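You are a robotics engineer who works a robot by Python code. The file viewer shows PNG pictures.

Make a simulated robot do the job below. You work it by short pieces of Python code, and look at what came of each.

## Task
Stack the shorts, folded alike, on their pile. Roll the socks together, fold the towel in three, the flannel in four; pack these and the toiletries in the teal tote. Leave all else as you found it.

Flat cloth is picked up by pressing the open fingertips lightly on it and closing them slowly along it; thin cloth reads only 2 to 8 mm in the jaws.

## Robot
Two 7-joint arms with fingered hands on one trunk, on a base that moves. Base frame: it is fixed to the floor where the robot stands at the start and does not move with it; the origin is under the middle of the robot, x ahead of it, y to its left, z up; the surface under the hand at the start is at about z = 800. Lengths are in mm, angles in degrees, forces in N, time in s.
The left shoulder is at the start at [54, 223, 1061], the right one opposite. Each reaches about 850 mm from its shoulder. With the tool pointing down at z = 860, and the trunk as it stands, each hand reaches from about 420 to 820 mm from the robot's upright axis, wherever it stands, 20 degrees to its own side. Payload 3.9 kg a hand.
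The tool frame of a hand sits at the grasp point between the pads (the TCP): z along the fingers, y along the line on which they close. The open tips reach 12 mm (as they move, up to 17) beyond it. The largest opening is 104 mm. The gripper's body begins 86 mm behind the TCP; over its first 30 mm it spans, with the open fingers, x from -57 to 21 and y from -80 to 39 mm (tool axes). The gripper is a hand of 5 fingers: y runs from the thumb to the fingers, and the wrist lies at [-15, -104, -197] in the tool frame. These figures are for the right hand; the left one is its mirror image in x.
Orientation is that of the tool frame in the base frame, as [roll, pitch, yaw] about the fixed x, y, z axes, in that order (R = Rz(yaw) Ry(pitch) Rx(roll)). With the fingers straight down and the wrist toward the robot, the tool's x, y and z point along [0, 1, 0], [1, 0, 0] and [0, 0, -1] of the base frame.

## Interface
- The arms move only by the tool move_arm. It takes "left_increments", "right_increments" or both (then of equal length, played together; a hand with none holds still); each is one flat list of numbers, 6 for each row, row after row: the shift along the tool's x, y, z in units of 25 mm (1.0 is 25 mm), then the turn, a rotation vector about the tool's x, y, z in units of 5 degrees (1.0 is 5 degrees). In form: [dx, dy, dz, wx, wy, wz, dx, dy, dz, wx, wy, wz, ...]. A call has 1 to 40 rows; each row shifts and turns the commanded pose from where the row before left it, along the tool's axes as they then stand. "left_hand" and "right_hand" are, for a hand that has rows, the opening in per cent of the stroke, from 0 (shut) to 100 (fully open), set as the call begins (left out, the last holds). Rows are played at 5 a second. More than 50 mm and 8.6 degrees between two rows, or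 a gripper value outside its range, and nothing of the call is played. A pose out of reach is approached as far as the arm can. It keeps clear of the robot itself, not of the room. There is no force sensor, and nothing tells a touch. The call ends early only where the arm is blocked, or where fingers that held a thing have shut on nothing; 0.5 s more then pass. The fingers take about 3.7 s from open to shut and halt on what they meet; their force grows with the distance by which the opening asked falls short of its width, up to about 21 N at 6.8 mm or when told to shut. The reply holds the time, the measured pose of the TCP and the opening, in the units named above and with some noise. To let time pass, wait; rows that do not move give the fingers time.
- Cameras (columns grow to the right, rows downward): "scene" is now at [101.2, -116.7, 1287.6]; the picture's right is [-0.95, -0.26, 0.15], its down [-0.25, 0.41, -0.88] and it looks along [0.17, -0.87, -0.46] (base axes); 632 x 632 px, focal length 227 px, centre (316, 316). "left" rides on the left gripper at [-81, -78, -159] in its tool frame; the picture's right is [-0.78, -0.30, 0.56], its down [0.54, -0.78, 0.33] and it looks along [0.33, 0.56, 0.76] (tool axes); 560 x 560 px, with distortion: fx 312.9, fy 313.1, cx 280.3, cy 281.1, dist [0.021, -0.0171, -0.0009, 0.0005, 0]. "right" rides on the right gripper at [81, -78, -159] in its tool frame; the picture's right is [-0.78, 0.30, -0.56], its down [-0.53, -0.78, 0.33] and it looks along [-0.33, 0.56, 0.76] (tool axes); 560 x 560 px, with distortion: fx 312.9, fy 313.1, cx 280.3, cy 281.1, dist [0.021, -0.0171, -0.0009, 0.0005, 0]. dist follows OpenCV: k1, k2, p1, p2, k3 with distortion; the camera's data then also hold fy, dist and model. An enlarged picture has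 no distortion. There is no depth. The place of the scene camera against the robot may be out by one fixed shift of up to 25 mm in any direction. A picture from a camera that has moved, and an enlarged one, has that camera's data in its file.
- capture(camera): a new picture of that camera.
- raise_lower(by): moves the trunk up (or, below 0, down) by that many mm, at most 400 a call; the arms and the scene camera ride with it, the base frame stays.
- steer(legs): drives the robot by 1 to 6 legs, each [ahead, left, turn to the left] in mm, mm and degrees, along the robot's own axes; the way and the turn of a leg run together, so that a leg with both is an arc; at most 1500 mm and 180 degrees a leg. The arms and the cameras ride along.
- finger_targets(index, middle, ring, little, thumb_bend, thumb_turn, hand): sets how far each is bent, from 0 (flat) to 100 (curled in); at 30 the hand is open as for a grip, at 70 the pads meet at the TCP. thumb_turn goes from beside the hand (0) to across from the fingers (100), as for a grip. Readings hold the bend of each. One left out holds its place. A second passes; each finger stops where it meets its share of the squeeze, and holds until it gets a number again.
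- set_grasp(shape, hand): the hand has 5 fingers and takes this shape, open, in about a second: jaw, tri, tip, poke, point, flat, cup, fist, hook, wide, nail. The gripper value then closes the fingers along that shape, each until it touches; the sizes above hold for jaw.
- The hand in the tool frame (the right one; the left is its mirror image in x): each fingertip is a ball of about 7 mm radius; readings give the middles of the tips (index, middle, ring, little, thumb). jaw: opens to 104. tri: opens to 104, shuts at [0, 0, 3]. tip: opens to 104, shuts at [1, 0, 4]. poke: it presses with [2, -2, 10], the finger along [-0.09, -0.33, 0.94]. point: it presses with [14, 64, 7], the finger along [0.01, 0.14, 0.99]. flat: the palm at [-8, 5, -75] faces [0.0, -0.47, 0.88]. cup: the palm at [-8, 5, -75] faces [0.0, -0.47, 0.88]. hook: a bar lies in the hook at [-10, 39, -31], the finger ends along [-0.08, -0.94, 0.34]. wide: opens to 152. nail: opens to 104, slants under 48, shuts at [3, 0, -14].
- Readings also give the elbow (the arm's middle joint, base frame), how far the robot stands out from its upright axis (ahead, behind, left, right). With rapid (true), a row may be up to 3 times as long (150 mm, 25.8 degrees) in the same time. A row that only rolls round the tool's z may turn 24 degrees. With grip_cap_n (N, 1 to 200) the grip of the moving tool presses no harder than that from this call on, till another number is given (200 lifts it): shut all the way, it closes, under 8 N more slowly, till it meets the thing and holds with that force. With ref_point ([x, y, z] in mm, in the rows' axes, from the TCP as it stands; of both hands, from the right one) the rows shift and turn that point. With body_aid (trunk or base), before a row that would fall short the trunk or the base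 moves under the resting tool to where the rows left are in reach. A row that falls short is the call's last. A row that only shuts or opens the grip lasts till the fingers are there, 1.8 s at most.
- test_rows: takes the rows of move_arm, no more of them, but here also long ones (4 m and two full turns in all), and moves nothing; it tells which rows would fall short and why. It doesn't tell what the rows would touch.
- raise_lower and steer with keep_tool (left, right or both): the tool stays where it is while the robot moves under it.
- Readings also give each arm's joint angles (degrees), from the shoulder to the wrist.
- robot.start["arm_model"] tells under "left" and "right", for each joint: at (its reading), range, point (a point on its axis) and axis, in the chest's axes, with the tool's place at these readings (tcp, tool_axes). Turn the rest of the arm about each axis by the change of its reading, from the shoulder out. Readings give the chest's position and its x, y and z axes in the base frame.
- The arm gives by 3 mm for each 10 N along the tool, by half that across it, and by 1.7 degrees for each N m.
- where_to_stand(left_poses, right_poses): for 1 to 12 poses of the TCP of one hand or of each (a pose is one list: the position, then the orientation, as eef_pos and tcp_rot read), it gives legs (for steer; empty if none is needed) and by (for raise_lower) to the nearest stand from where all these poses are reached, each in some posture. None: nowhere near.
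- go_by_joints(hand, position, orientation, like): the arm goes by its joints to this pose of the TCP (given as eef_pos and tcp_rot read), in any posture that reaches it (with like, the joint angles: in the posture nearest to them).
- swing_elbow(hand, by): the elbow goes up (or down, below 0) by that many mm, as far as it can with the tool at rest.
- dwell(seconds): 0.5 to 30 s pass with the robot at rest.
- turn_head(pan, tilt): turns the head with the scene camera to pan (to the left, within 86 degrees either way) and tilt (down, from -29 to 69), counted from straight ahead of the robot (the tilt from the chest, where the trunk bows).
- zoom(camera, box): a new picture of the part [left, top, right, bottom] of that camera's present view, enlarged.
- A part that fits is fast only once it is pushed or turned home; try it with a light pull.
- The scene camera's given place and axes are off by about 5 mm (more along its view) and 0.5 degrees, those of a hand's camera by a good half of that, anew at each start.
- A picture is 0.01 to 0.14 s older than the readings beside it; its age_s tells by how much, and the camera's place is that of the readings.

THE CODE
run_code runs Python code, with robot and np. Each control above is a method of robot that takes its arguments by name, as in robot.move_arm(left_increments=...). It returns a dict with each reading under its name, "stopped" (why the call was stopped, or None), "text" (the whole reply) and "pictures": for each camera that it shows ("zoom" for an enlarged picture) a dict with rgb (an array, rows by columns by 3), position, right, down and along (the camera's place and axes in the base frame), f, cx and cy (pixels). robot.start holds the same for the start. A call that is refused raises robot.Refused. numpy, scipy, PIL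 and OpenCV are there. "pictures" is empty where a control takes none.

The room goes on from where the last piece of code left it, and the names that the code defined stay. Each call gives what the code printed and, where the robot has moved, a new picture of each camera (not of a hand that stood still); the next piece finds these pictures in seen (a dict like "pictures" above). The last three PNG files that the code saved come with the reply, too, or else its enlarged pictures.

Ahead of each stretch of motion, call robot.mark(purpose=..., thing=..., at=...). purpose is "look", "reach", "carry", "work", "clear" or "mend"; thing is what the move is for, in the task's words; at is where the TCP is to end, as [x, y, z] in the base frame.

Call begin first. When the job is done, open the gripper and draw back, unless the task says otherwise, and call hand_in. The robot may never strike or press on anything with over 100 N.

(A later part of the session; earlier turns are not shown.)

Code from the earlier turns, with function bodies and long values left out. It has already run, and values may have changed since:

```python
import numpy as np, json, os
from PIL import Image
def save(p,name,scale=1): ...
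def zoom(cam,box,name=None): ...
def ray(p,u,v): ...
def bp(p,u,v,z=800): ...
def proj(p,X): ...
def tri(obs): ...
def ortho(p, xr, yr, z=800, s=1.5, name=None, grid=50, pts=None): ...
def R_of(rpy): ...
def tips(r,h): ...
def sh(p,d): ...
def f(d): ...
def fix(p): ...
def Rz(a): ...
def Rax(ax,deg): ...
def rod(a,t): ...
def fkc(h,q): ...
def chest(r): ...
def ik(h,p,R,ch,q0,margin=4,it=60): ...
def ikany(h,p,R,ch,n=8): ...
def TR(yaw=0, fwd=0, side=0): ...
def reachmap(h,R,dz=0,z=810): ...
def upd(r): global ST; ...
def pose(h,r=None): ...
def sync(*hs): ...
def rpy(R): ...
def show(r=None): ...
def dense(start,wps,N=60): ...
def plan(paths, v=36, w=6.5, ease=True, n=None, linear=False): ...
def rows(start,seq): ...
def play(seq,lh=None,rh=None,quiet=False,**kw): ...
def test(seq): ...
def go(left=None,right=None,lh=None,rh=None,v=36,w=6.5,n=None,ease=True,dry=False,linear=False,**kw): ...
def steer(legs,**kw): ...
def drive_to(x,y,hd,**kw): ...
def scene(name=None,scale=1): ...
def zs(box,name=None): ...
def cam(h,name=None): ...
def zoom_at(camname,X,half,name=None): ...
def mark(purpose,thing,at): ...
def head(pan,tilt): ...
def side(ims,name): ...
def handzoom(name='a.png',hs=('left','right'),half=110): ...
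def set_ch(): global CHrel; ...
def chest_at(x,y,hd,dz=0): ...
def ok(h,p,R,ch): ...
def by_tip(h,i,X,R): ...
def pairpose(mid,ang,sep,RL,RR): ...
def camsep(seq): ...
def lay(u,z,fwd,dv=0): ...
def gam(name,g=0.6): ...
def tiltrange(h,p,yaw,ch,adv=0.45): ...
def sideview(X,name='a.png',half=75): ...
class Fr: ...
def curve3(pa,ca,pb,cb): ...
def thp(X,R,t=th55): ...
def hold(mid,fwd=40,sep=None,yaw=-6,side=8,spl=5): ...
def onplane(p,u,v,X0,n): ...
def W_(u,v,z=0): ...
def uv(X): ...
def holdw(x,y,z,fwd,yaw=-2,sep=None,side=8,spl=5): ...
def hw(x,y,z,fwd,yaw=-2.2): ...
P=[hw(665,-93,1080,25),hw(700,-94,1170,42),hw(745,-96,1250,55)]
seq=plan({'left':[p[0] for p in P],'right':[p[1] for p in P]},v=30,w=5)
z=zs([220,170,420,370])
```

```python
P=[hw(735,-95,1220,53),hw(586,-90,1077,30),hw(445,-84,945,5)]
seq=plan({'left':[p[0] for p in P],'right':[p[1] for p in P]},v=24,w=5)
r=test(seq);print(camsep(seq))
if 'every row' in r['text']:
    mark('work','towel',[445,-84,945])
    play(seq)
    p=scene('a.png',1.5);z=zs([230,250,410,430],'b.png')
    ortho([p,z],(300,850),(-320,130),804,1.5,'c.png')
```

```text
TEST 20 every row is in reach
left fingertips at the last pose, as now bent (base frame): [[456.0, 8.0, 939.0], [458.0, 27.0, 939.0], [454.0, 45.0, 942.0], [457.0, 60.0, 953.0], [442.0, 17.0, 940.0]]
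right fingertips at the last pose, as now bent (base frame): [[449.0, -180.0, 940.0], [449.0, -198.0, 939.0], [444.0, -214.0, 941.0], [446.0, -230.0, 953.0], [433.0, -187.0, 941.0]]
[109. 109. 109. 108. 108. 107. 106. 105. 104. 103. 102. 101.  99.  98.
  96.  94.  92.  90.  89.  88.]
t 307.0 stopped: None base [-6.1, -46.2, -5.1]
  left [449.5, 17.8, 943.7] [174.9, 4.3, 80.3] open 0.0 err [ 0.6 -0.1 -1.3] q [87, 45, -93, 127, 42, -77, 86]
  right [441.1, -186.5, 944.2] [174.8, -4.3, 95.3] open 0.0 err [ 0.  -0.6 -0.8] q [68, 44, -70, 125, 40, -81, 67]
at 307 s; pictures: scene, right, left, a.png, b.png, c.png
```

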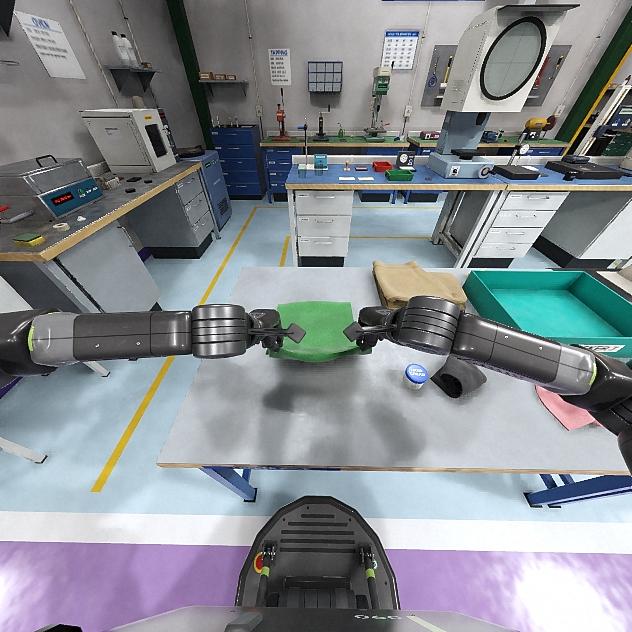

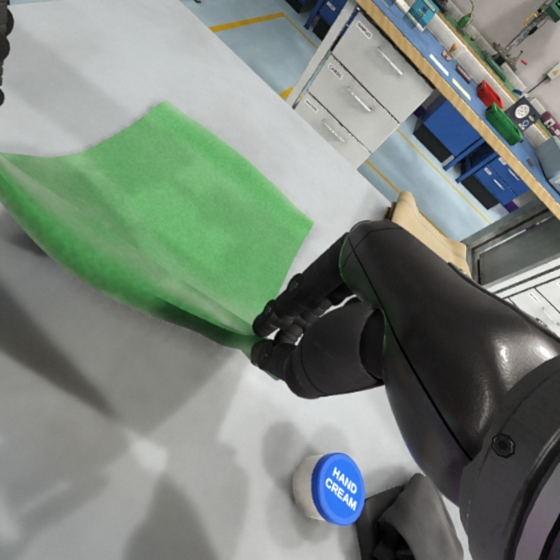

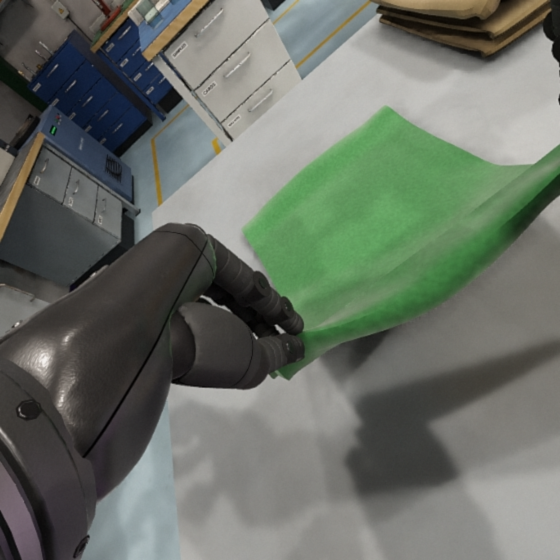

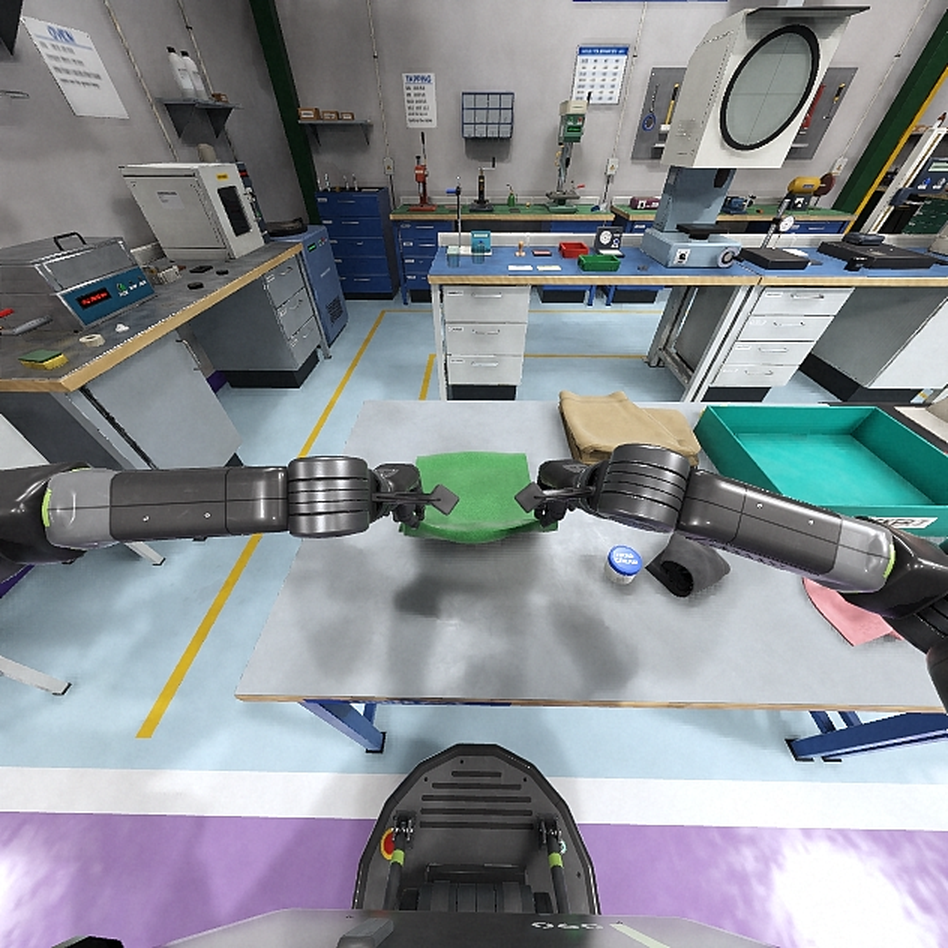

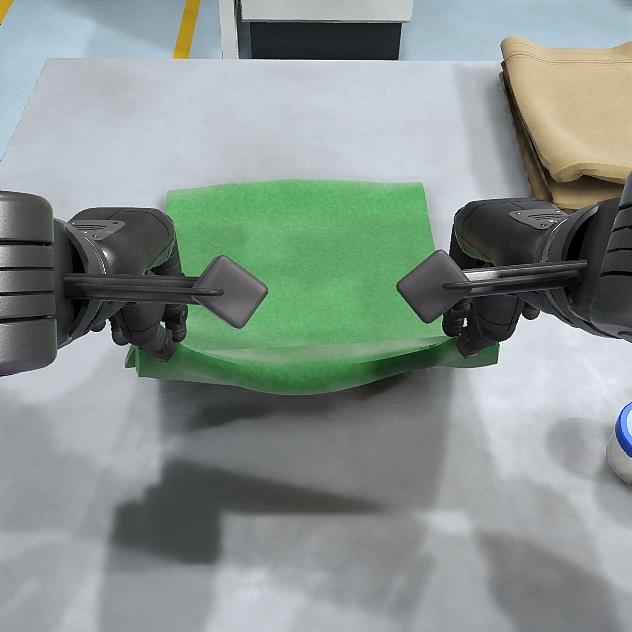

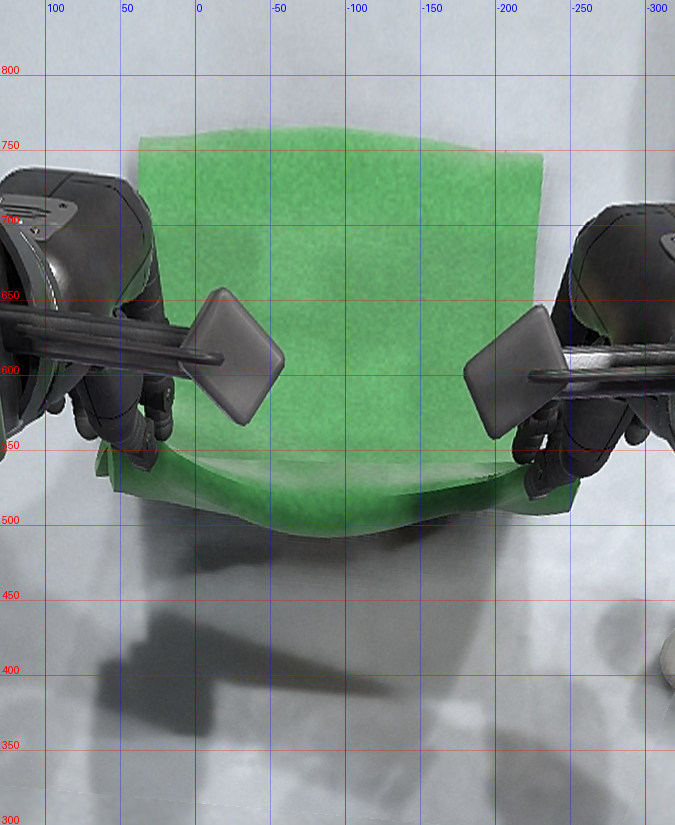

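```python
zl=zoom('left',[230,90,410,270],'a.png');zr=zoom('right',[145,85,325,265],'b.png');z=zs([270,270,360,360],'c.png')
```

```text
at 307 s; pictures: a.png, b.png, c.png
```

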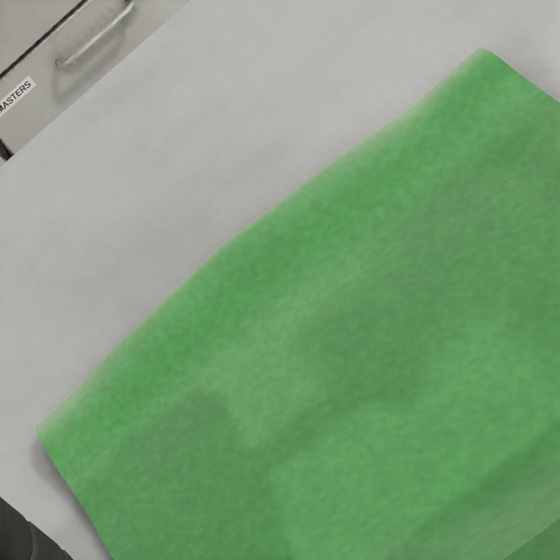

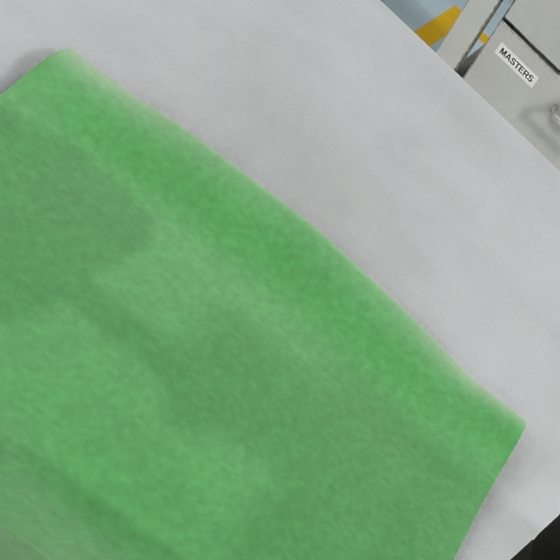

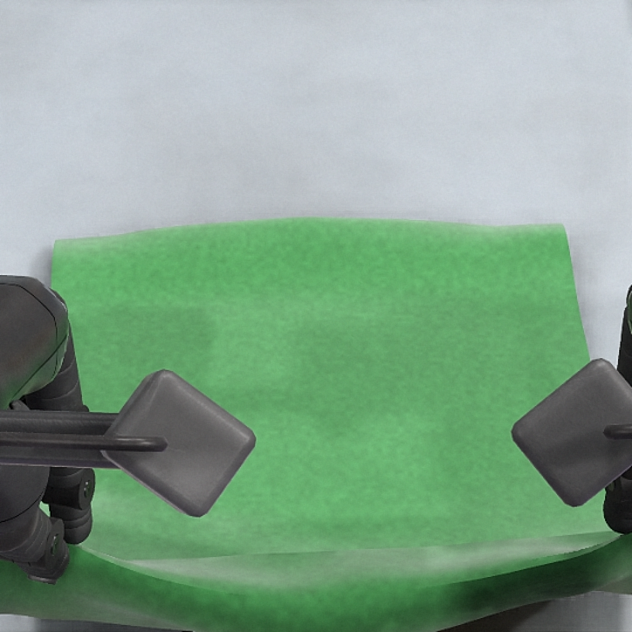

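```python
print('L',tri([(zl,38,431),(zr,66,50),(z,55,240)]))
print('R',tri([(zl,483,49),(zr,525,424),(z,565,224)]))
print('L',tri([(zl,38,431),(zr,66,50)]),'R',tri([(zl,483,49),(zr,525,424)]))
a=zoom('left',[225,205,285,265]);b=zoom('right',[135,80,195,140]);c=zoom('right',[280,195,340,255]);d=zoom('left',[360,85,420,145])
side([Image.fromarray(q['rgb'].astype(np.uint8)) for q in (a,b)],'a.png');side([Image.fromarray(q['rgb'].astype(np.uint8)) for q in (c,d)],'b.png')
```

```text
L (array([732.2,  37.3, 821.6]), array([3.9, 1.3, 5.2]))
R (array([ 743.1, -227.7,  808.4]), array([1. , 3.1, 3.6]))
L (array([738.4,  41.3, 814.6]), array([1., 1.])) R (array([ 733.4, -222.3,  815.8]), array([0.8, 0.8]))
at 307 s; pictures: a.png, b.png
```

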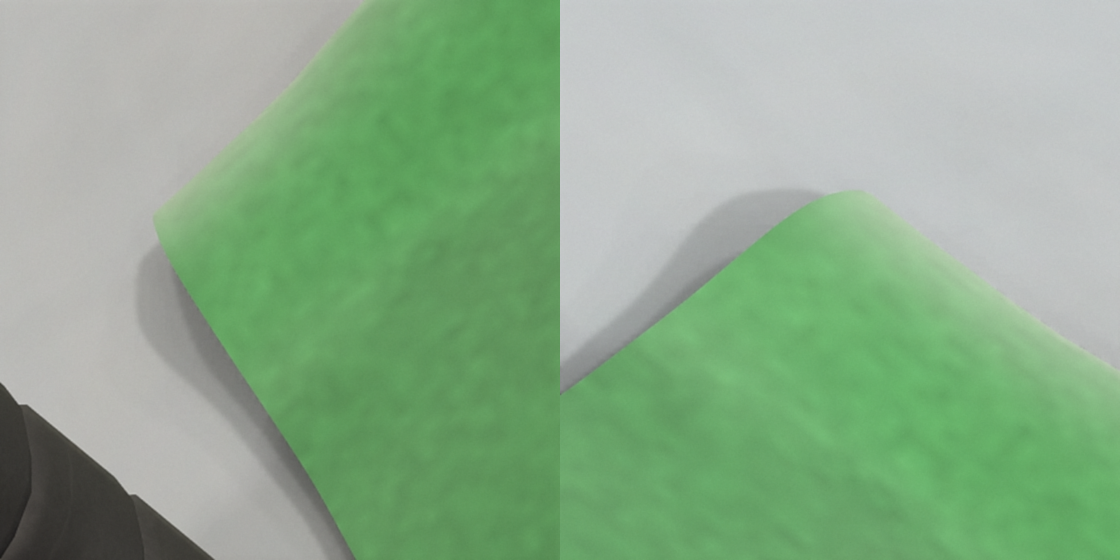

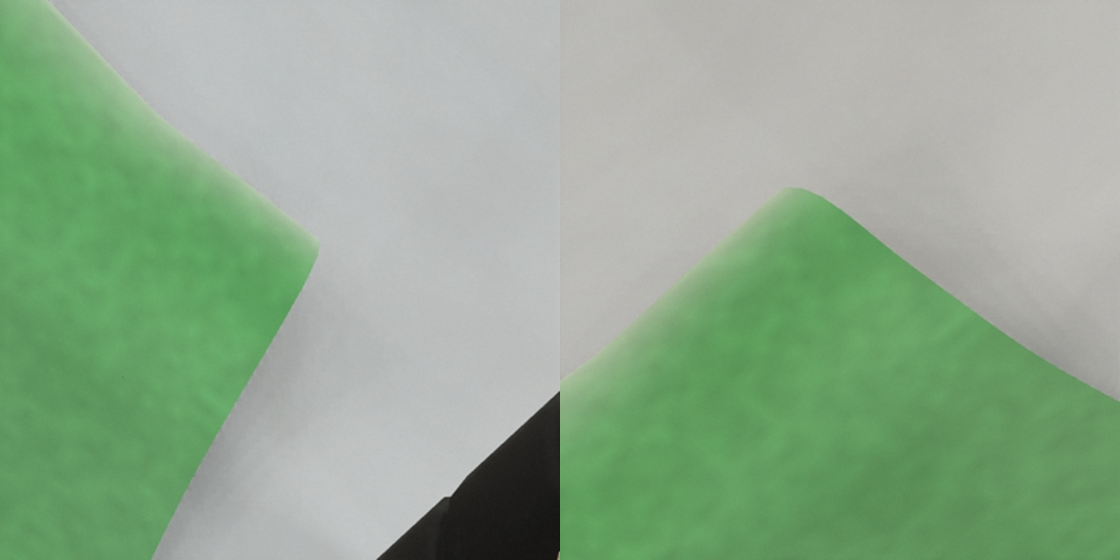

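```python
zr=zoom('right',[0,60,220,280],'a.png');zl=zoom('left',[340,60,560,280],'b.png')
```

```text
at 307 s; pictures: a.png, b.png
```

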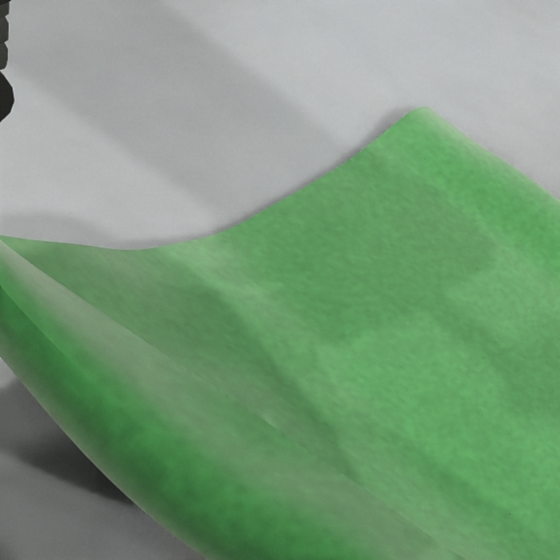

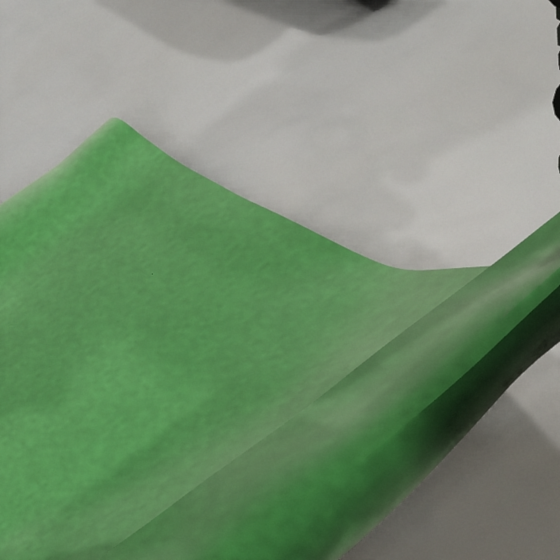

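```python
n=Rz(-2.2)@np.array([0,1,0.])
for q,X0,pp in [(zr,[738,39,0],[(420,107),(365,146),(300,190),(215,234),(135,250),(60,243),(0,236)]),(zl,[733,-223,0],[(116,118),(175,160),(280,215),(385,265),(420,270),(490,266)])]:
    A=np.array([onplane(q,u,v,np.array(X0,float),n) for u,v in pp]);print(A.round(),np.linalg.norm(np.diff(A,axis=0),axis=1).sum())
P=[hw(385,-82,945,-10)]
seq=plan({'left':[p[0] for p in P],'right':[p[1] for p in P]},v=24,w=5)
r=test(seq);print(camsep(seq))
```

```text
[[730.  39. 821.]
 [687.  41. 813.]
 [641.  43. 806.]
 [589.  45. 807.]
 [548.  46. 821.]
 [518.  47. 841.]
 [498.  48. 855.]] 246.14567080357372
[[ 734. -223.  814.]
 [ 684. -221.  807.]
 [ 608. -218.  809.]
 [ 548. -216.  814.]
 [ 532. -215.  821.]
 [ 503. -214.  840.]] 238.76953683836587
TEST 5 every row is in reach
left fingertips at the last pose, as now bent (base frame): [[394.0, 11.0, 938.0], [396.0, 30.0, 937.0], [393.0, 47.0, 942.0], [400.0, 62.0, 952.0], [381.0, 19.0, 941.0]]
right fingertips at the last pose, as now bent (base frame): [[386.0, -177.0, 939.0], [386.0, -194.0, 938.0], [383.0, -212.0, 941.0], [388.0, -228.0, 952.0], [370.0, -185.0, 942.0]]
[87. 84. 81. 79. 77.]
at 307 s; pictures: scene
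```

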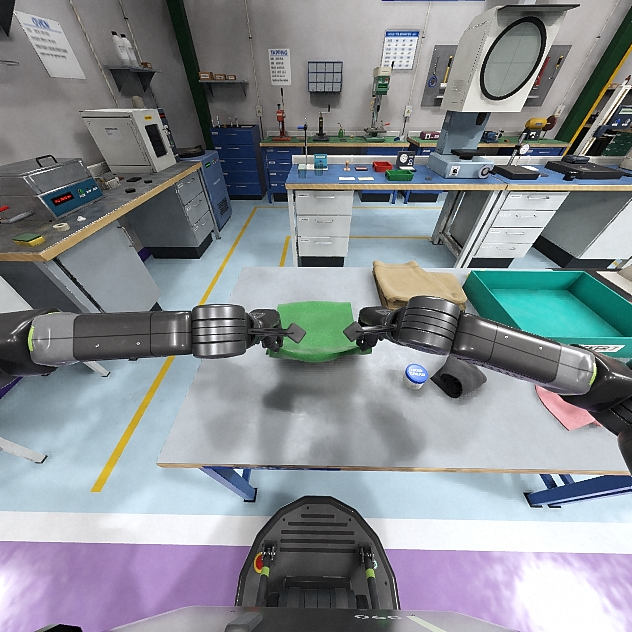

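```python
P=[hw(610,-90,1090,30),hw(790,-97,1222,55)]
seq=plan({'left':[p[0] for p in P],'right':[p[1] for p in P]},v=28,w=5)
r=test(seq);print(camsep(seq))
if 'every row' in r['text']:
    mark('mend','towel',[790,-97,1222])
    play(seq)
    z=zs([260,240,370,350],'b.png')
```

```text
TEST 18 every row is in reach
left fingertips at the last pose, as now bent (base frame): [[799.0, -5.0, 1226.0], [803.0, 14.0, 1224.0], [799.0, 31.0, 1222.0], [794.0, 48.0, 1229.0], [792.0, 3.0, 1215.0]]
right fingertips at the last pose, as now bent (base frame): [[791.0, -191.0, 1225.0], [793.0, -208.0, 1224.0], [789.0, -225.0, 1221.0], [782.0, -243.0, 1230.0], [782.0, -198.0, 1213.0]]
[ 89.  90.  92.  94.  96.  98.  99. 101. 102. 103. 105. 106. 107. 107.
 108. 109. 109. 109.]
t 311.5 stopped: None base [-6.1, -46.2, -5.1]
  left [792.5, 4.3, 1222.4] [124.6, 2.6, 77.1] open 0.0 err [-1.4 -0.6  0.4] q [96, 25, -81, 65, 11, -33, 76]
  right [784.5, -198.3, 1223.4] [124.7, -2.2, 98.5] open 0.0 err [-1.6  0.6  1.4] q [88, 17, -62, 58, 17, -28, 52]
at 312 s; pictures: scene, right, left, b.png
```

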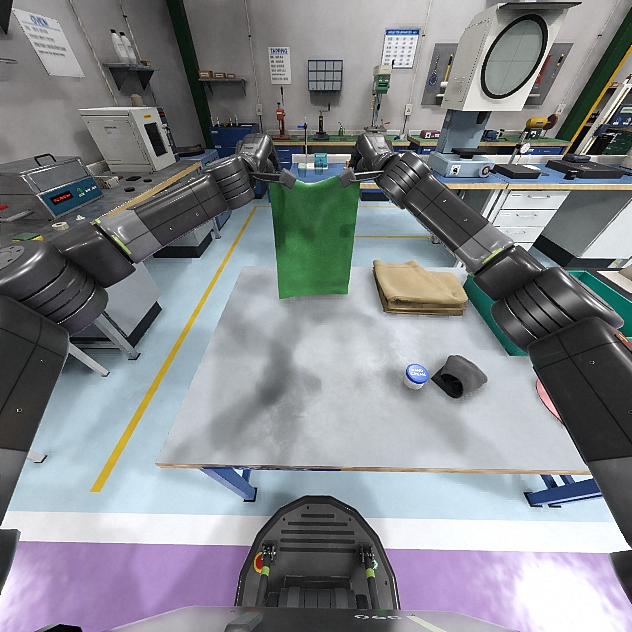

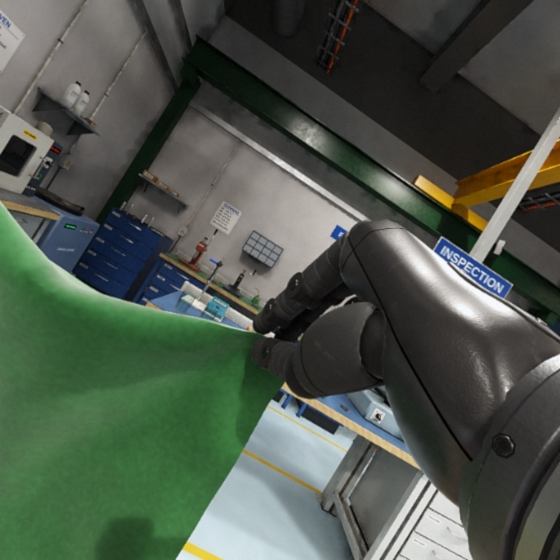

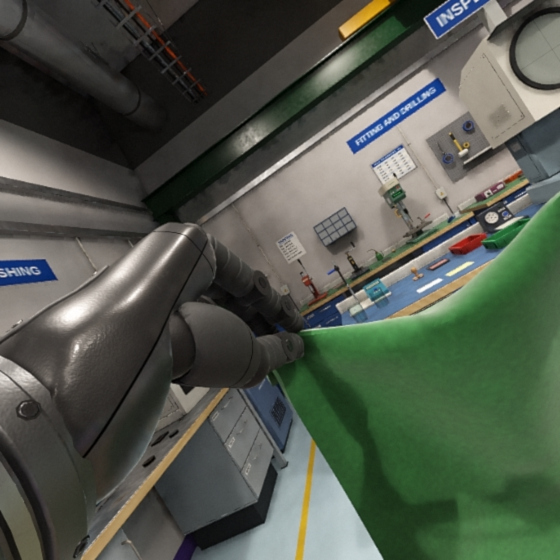

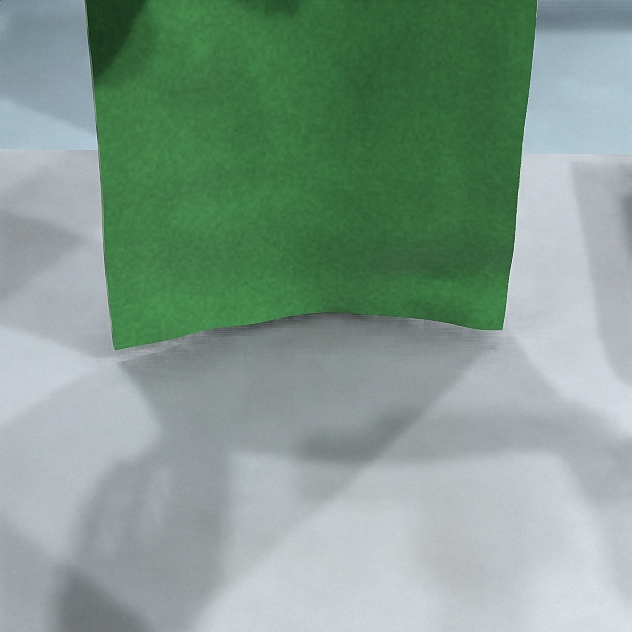

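```python
print(bp(z,330,313,800),bp(z,115,349,808),bp(z,503,330,808))
P=[hw(735,-95,1207,52),hw(665,-92,1165,42)]
seq=plan({'left':[p[0] for p in P],'right':[p[1] for p in P]},v=26,w=5)
r=test(seq);print(camsep(seq))
if 'every row' in r['text']:
    mark('work','towel',[665,-92,1165])
    play(seq)
    z=zs([260,240,370,350],'b.png')
```

```text
[ 804.42903904 -114.0078806   800.        ] [770.43819114  28.5775938  808.        ] [ 767.02157588 -224.40665421  808.        ]
TEST 7 every row is in reach
left fingertips at the last pose, as now bent (base frame): [[677.0, 0.0, 1167.0], [679.0, 19.0, 1165.0], [674.0, 37.0, 1164.0], [671.0, 53.0, 1173.0], [666.0, 8.0, 1160.0]]
right fingertips at the last pose, as now bent (base frame): [[667.0, -186.0, 1167.0], [669.0, -204.0, 1164.0], [664.0, -221.0, 1163.0], [659.0, -238.0, 1173.0], [655.0, -194.0, 1157.0]]
[109. 109. 109. 108. 108. 107. 107.]
t 316.5 stopped: None base [-6.1, -46.2, -5.1]
  left [668.1, 10.4, 1164.6] [137.6, 3.2, 78.0] open 0.0 err [-0.8  0.5 -0.4] q [98, 38, -85, 98, 24, -56, 76]
  right [659.8, -193.8, 1164.4] [137.7, -3.0, 98.0] open 0.0 err [-1.3  0.1 -0.6] q [82, 32, -62, 94, 25, -55, 56]
at 318 s; pictures: scene, right, left, b.png
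```

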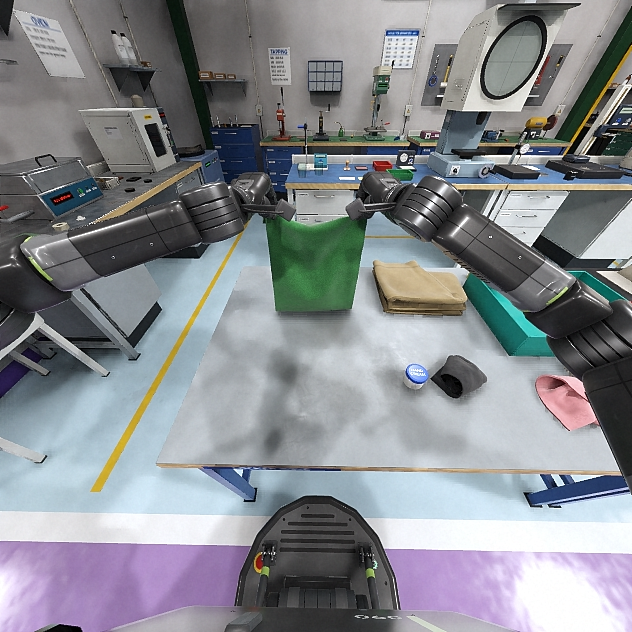

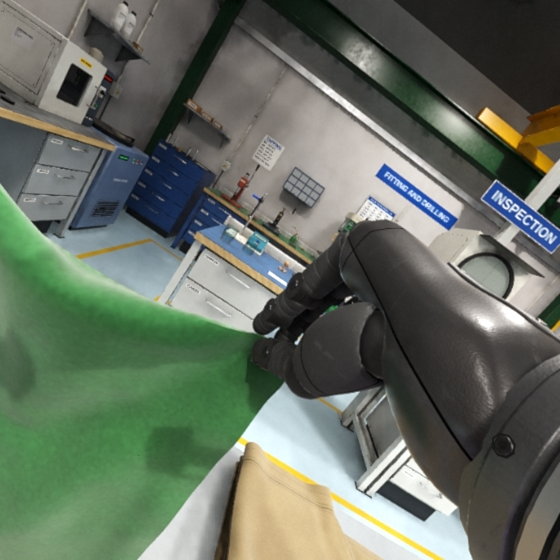

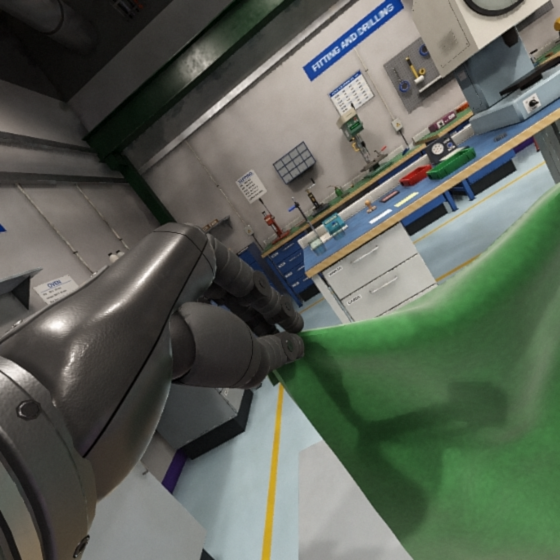

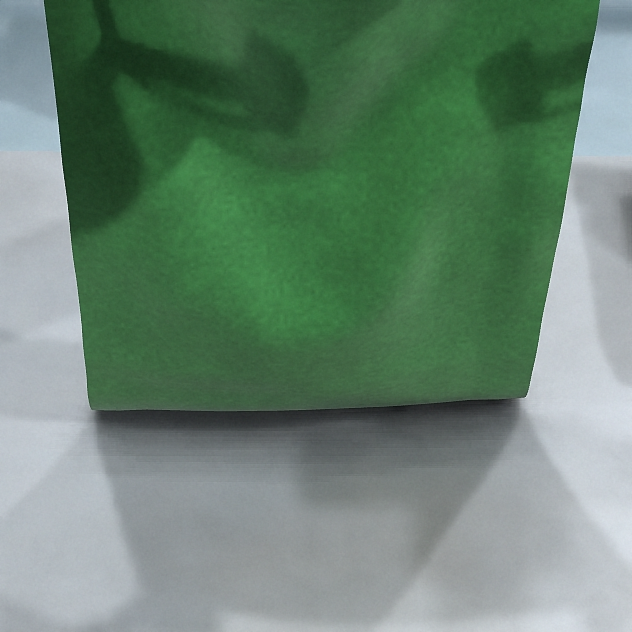

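```python
P=[hw(550,-88,1060,25),hw(430,-83,945,3)]
seq=plan({'left':[p[0] for p in P],'right':[p[1] for p in P]},v=26,w=5)
r=test(seq);print(camsep(seq))
if 'every row' in r['text']:
    mark('work','towel',[430,-83,945])
    play(seq)
    p=scene();z=zs([250,270,390,410],'c.png')
    zr=zoom('right',[0,60,330,390],'a.png');zl=zoom('left',[230,60,560,390],'b.png')
```

```text
TEST 14 every row is in reach
left fingertips at the last pose, as now bent (base frame): [[441.0, 10.0, 939.0], [443.0, 28.0, 937.0], [439.0, 46.0, 942.0], [443.0, 61.0, 953.0], [428.0, 18.0, 941.0]]
right fingertips at the last pose, as now bent (base frame): [[433.0, -178.0, 940.0], [432.0, -196.0, 938.0], [429.0, -212.0, 941.0], [431.0, -229.0, 953.0], [417.0, -185.0, 941.0]]
[106. 105. 104. 103. 102. 101.  99.  98.  96.  94.  92.  89.  88.  87.]
t 320.9 stopped: None base [-6.1, -46.2, -5.1]
  left [434.0, 19.2, 944.1] [177.0, 4.1, 80.3] open 0.0 err [ 0.1  0.3 -0.9] q [88, 45, -92, 129, 44, -79, 86]
  right [426.0, -185.4, 943.4] [176.7, -4.1, 95.1] open 0.0 err [-0.1 -0.5 -1.6] q [68, 44, -70, 127, 41, -83, 68]
at 321 s; pictures: scene, right, left, c.png, a.png, b.png
```

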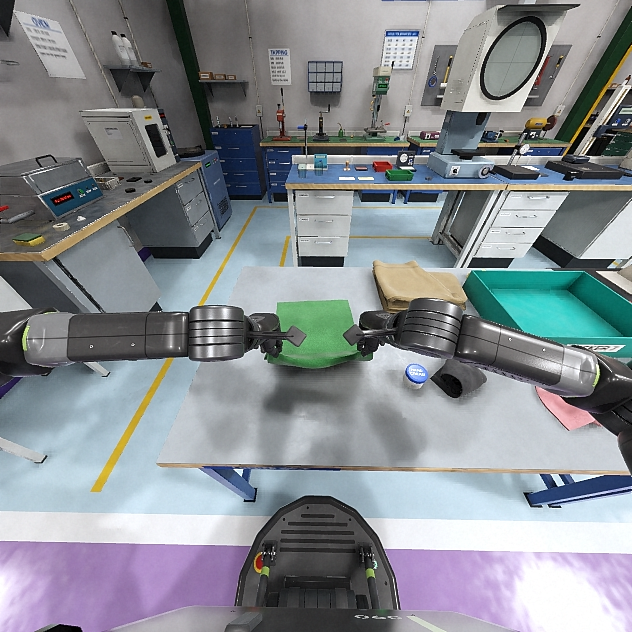

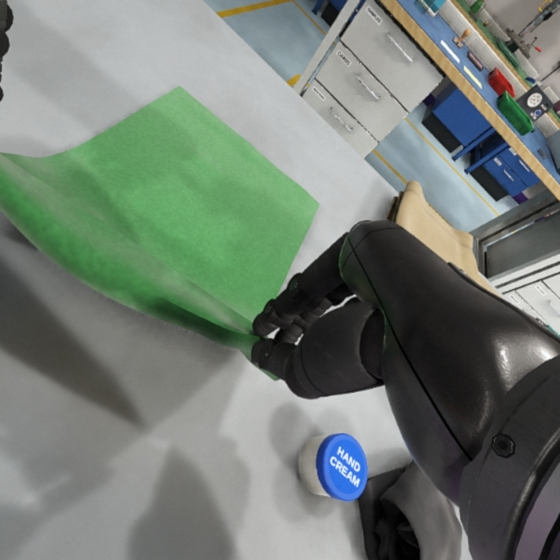

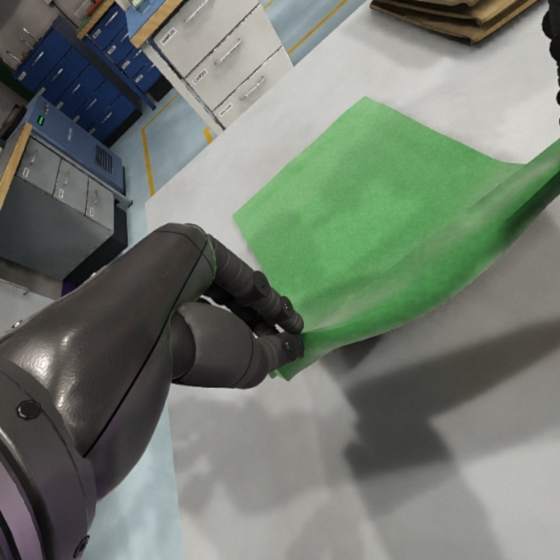

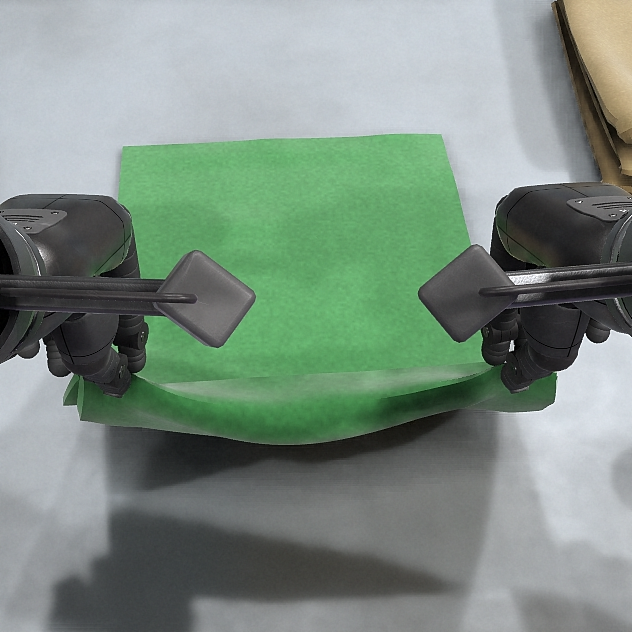

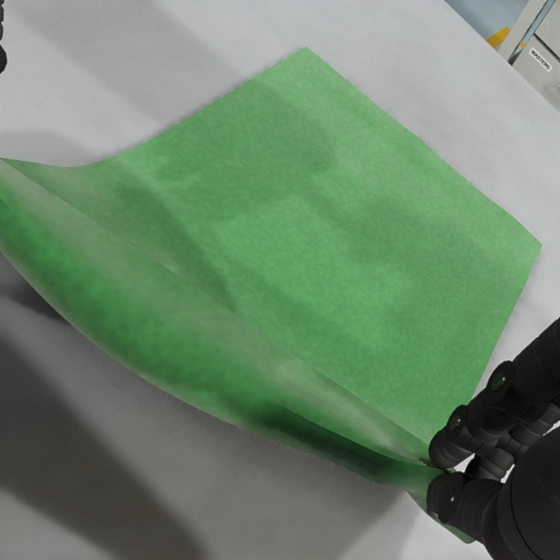

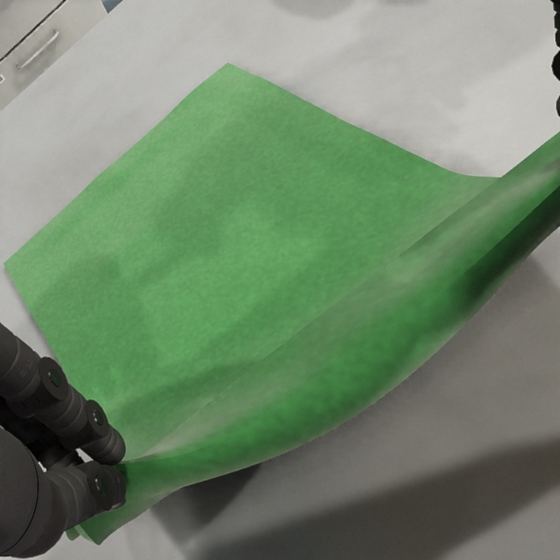

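```python
CL=tri([(zl,4,266),(zr,306,46)]);CR=tri([(zl,228,63),(zr,542,244)]);print(CL,CR)
print(bp(z,123,146,804),bp(z,441,135,804))
for q,X0,pp in [(zr,CL[0],[(306,46),(200,110),(130,150),(75,166),(40,163),(0,157)]),(zl,CR[0],[(228,63),(340,118),(440,168),(470,176),(500,177)])]:
    n=Rz(-0.5)@np.array([0,1,0.])
    A=np.array([onplane(q,u,v,np.array(X0,float),n) for u,v in pp]);print(A.round(),np.linalg.norm(np.diff(A,axis=0),axis=1).sum())
ortho([z],(400,850),(-320,130),804,1.5,'c.png');
```

```text
(array([760.8,  47.3, 805.3]), array([2., 2.])) (array([ 758.1, -217.5,  806.3]), array([1., 1.]))
[768.68207523  39.45790276 804.        ] [ 759.12005639 -224.49735701  804.        ]
[[762.  47. 807.]
 [628.  48. 805.]
 [563.  49. 806.]
 [522.  49. 818.]
 [501.  50. 834.]
 [481.  50. 850.]] 293.8656733873441
[[ 758. -217.  805.]
 [ 618. -216.  809.]
 [ 533. -216.  811.]
 [ 512. -215.  817.]
 [ 494. -215.  827.]] 267.0852720166958
at 321 s; pictures: c.png
```

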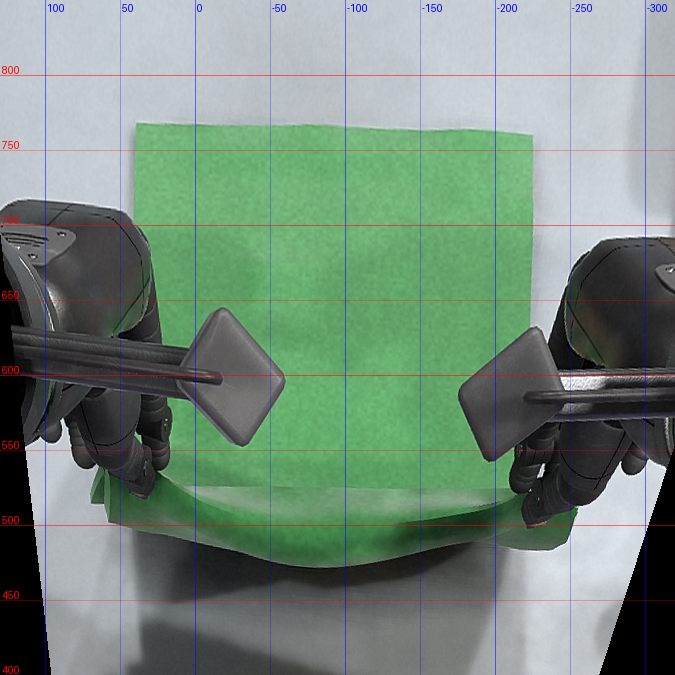

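```python
P=[hw(407,-83,940,0,-1.5),hw(432,-83,912,2,-1),hw(490,-84,893,8,-0.8),hw(540,-84,864,15,-0.8)]
seq=plan({'left':[p[0] for p in P],'right':[p[1] for p in P]},v=18,w=5)
r=test(seq);print(camsep(seq))
if 'every row' in r['text']:
    mark('work','towel',[540,-84,864])
    play(seq)
    z=zs([250,270,390,410],'c.png')
    zr=zoom('right',[0,60,330,390],'a.png');zl=zoom('left',[230,60,560,390],'b.png')
```

```text
TEST 12 every row is in reach
left fingertips at the last pose, as now bent (base frame): [[550.0, 8.0, 860.0], [552.0, 27.0, 860.0], [546.0, 44.0, 861.0], [547.0, 60.0, 872.0], [537.0, 16.0, 858.0]]
right fingertips at the last pose, as now bent (base frame): [[545.0, -178.0, 861.0], [546.0, -195.0, 860.0], [543.0, -213.0, 861.0], [543.0, -230.0, 873.0], [530.0, -186.0, 858.0]]
[86. 85. 85. 86. 87. 88. 89. 90. 92. 93. 94. 94.]
t 324.1 stopped: None base [-6.1, -46.2, -5.1]
  left [541.3, 17.3, 863.6] [165.0, 3.8, 80.9] open 0.0 err [-0.1 -0.7 -0.4] q [77, 40, -98, 109, 19, -62, 89]
  right [538.6, -186.5, 862.8] [164.9, -3.9, 97.6] open 0.0 err [ 0.  -0.5 -1.2] q [59, 38, -73, 104, 21, -58, 63]
at 324 s; pictures: scene, right, left, c.png, a.png, b.png
```

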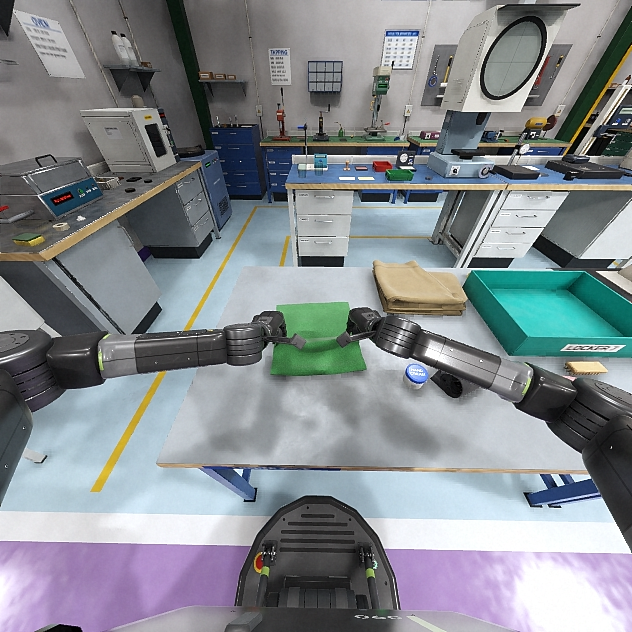

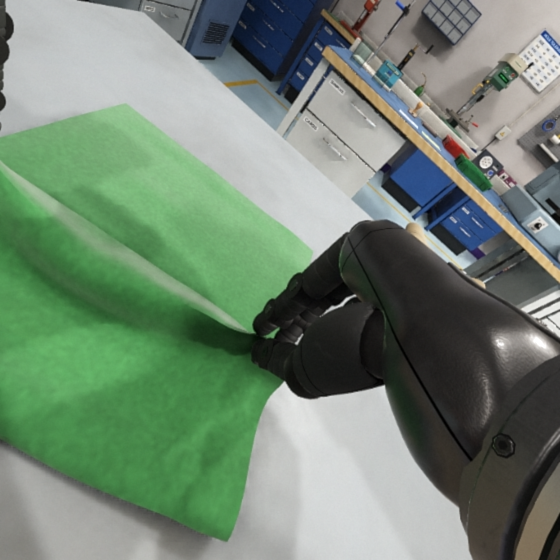

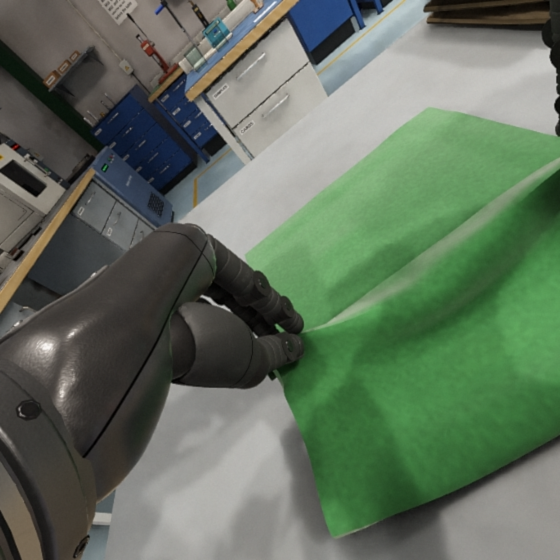

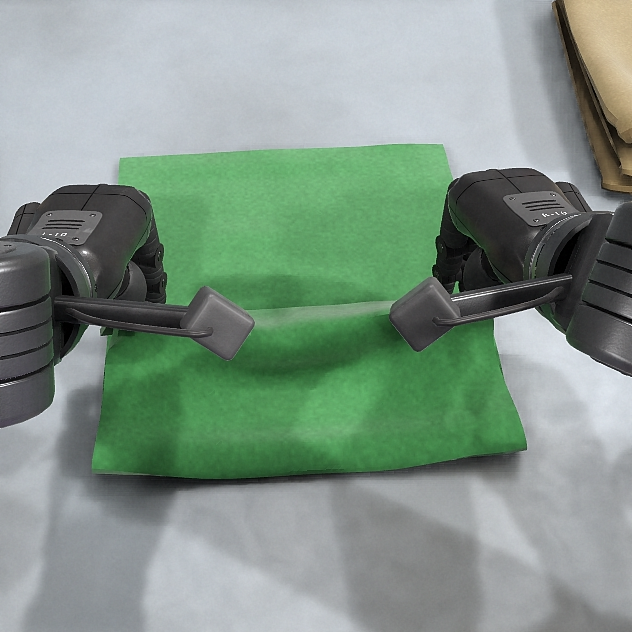

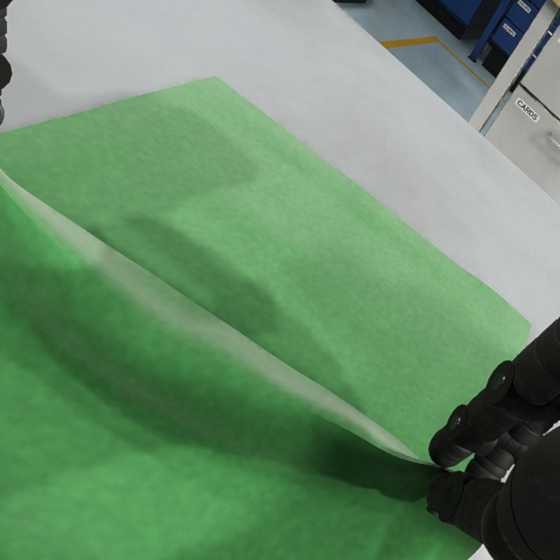

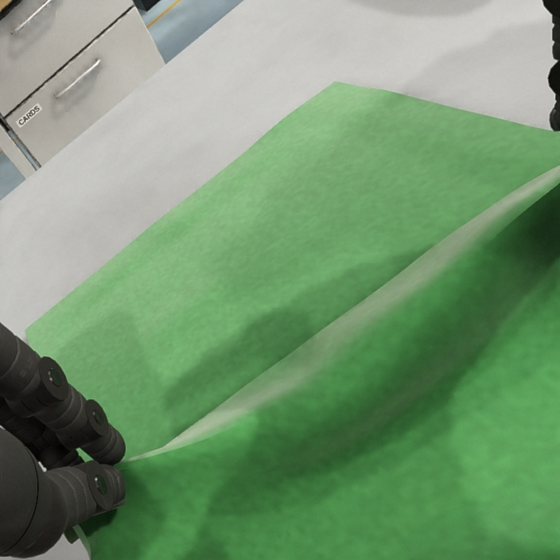

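```python
print(tri([(zl,26,331),(zr,216,76)]),tri([(zl,336,81),(zr,531,324)]))
print('far',bp(z,120,157,804),bp(z,443,144,804))
print('apex',bp(z,92,471,810),bp(z,310,474,810),bp(z,527,449,810))
pl=cam('left');pr=cam('right')
print(bp(pl,335,538,808),bp(pr,228,541,808))
# tail edge in the middle
print(tri([(zl,300,345),(zr,240,333)]))
```

```text
(array([745. ,  46.6, 806.8]), array([1.1, 1.1])) (array([ 746.7, -217.1,  805.9]), array([0.2, 0.2]))
far [754.751259   41.3590755 804.       ] [ 747.26208899 -223.79796275  804.        ]
apex [460.92447469  47.37897636 810.        ] [447.11376377 -83.96756668 810.        ] [ 452.51739329 -218.92549746  810.        ]
[456.34294315  51.8447042  808.        ] [ 452.29431087 -221.44641289  808.        ]
(array([589. , -80.1, 798.2]), array([0.5, 0.5]))
at 324 s; pictures: none, as the robot has not moved
```

```python
P=[hw(544,-84.5,848,15,-0.5),hw(542,-84.5,828,12,-0.5)]
mark('work','towel',[542,-84.5,828])
go(left=[p[0] for p in P],right=[p[1] for p in P],v=14)
mark('clear','towel',[610,-85,880])
P=[hw(542,-84.5,829,12,-0.5)]
go(left=[p[0] for p in P],right=[p[1] for p in P],lh=28,rh=28,n=4)
P=[hw(552,-84.5,850,10,-0.5),hold([690,-85,870],3,204,0,4,8)]
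go(left=[p[0] for p in P],right=[p[1] for p in P],v=28)
z=zs([250,270,390,410],'c.png')
ortho([z],(400,850),(-320,130),804,1.5,'b.png');
```

```text
t 325.8 stopped: None base [-6.0, -46.2, -5.1]
  left [543.6, 16.9, 828.1] [167.8, 4.0, 81.5] open 0.0 err [ 0.7 -0.6  0.1] q [74, 39, -98, 104, 19, -60, 89]
  right [541.7, -186.6, 827.3] [167.6, -3.8, 97.5] open 0.0 err [ 0.6 -0.1 -0.7] q [57, 36, -74, 99, 22, -55, 62]
t 327.4 stopped: None base [-6.1, -46.2, -5.1]
  left [543.5, 17.2, 827.9] [167.7, 4.0, 81.5] open 28.7 err [ 0.6 -0.3 -1.1] q [74, 39, -98, 104, 19, -60, 89]
  right [541.3, -186.3, 828.2] [167.6, -3.8, 97.6] open 29.0 err [ 0.2  0.2 -0.8] q [57, 36, -74, 100, 22, -56, 62]
t 329.8 stopped: None base [-6.1, -46.2, -5.1]
  left [690.8, 16.3, 870.3] [176.8, 4.3, 81.6] open 28.7 err [ 0.8 -0.7  0.3] q [84, 23, -96, 62, 60, -46, 52]
  right [690.4, -186.2, 870.9] [176.7, -4.2, 98.5] open 29.0 err [0.4 0.8 0.9] q [75, 14, -72, 49, 56, -50, 26]
at 330 s; pictures: scene, right, left, c.png, b.png
```

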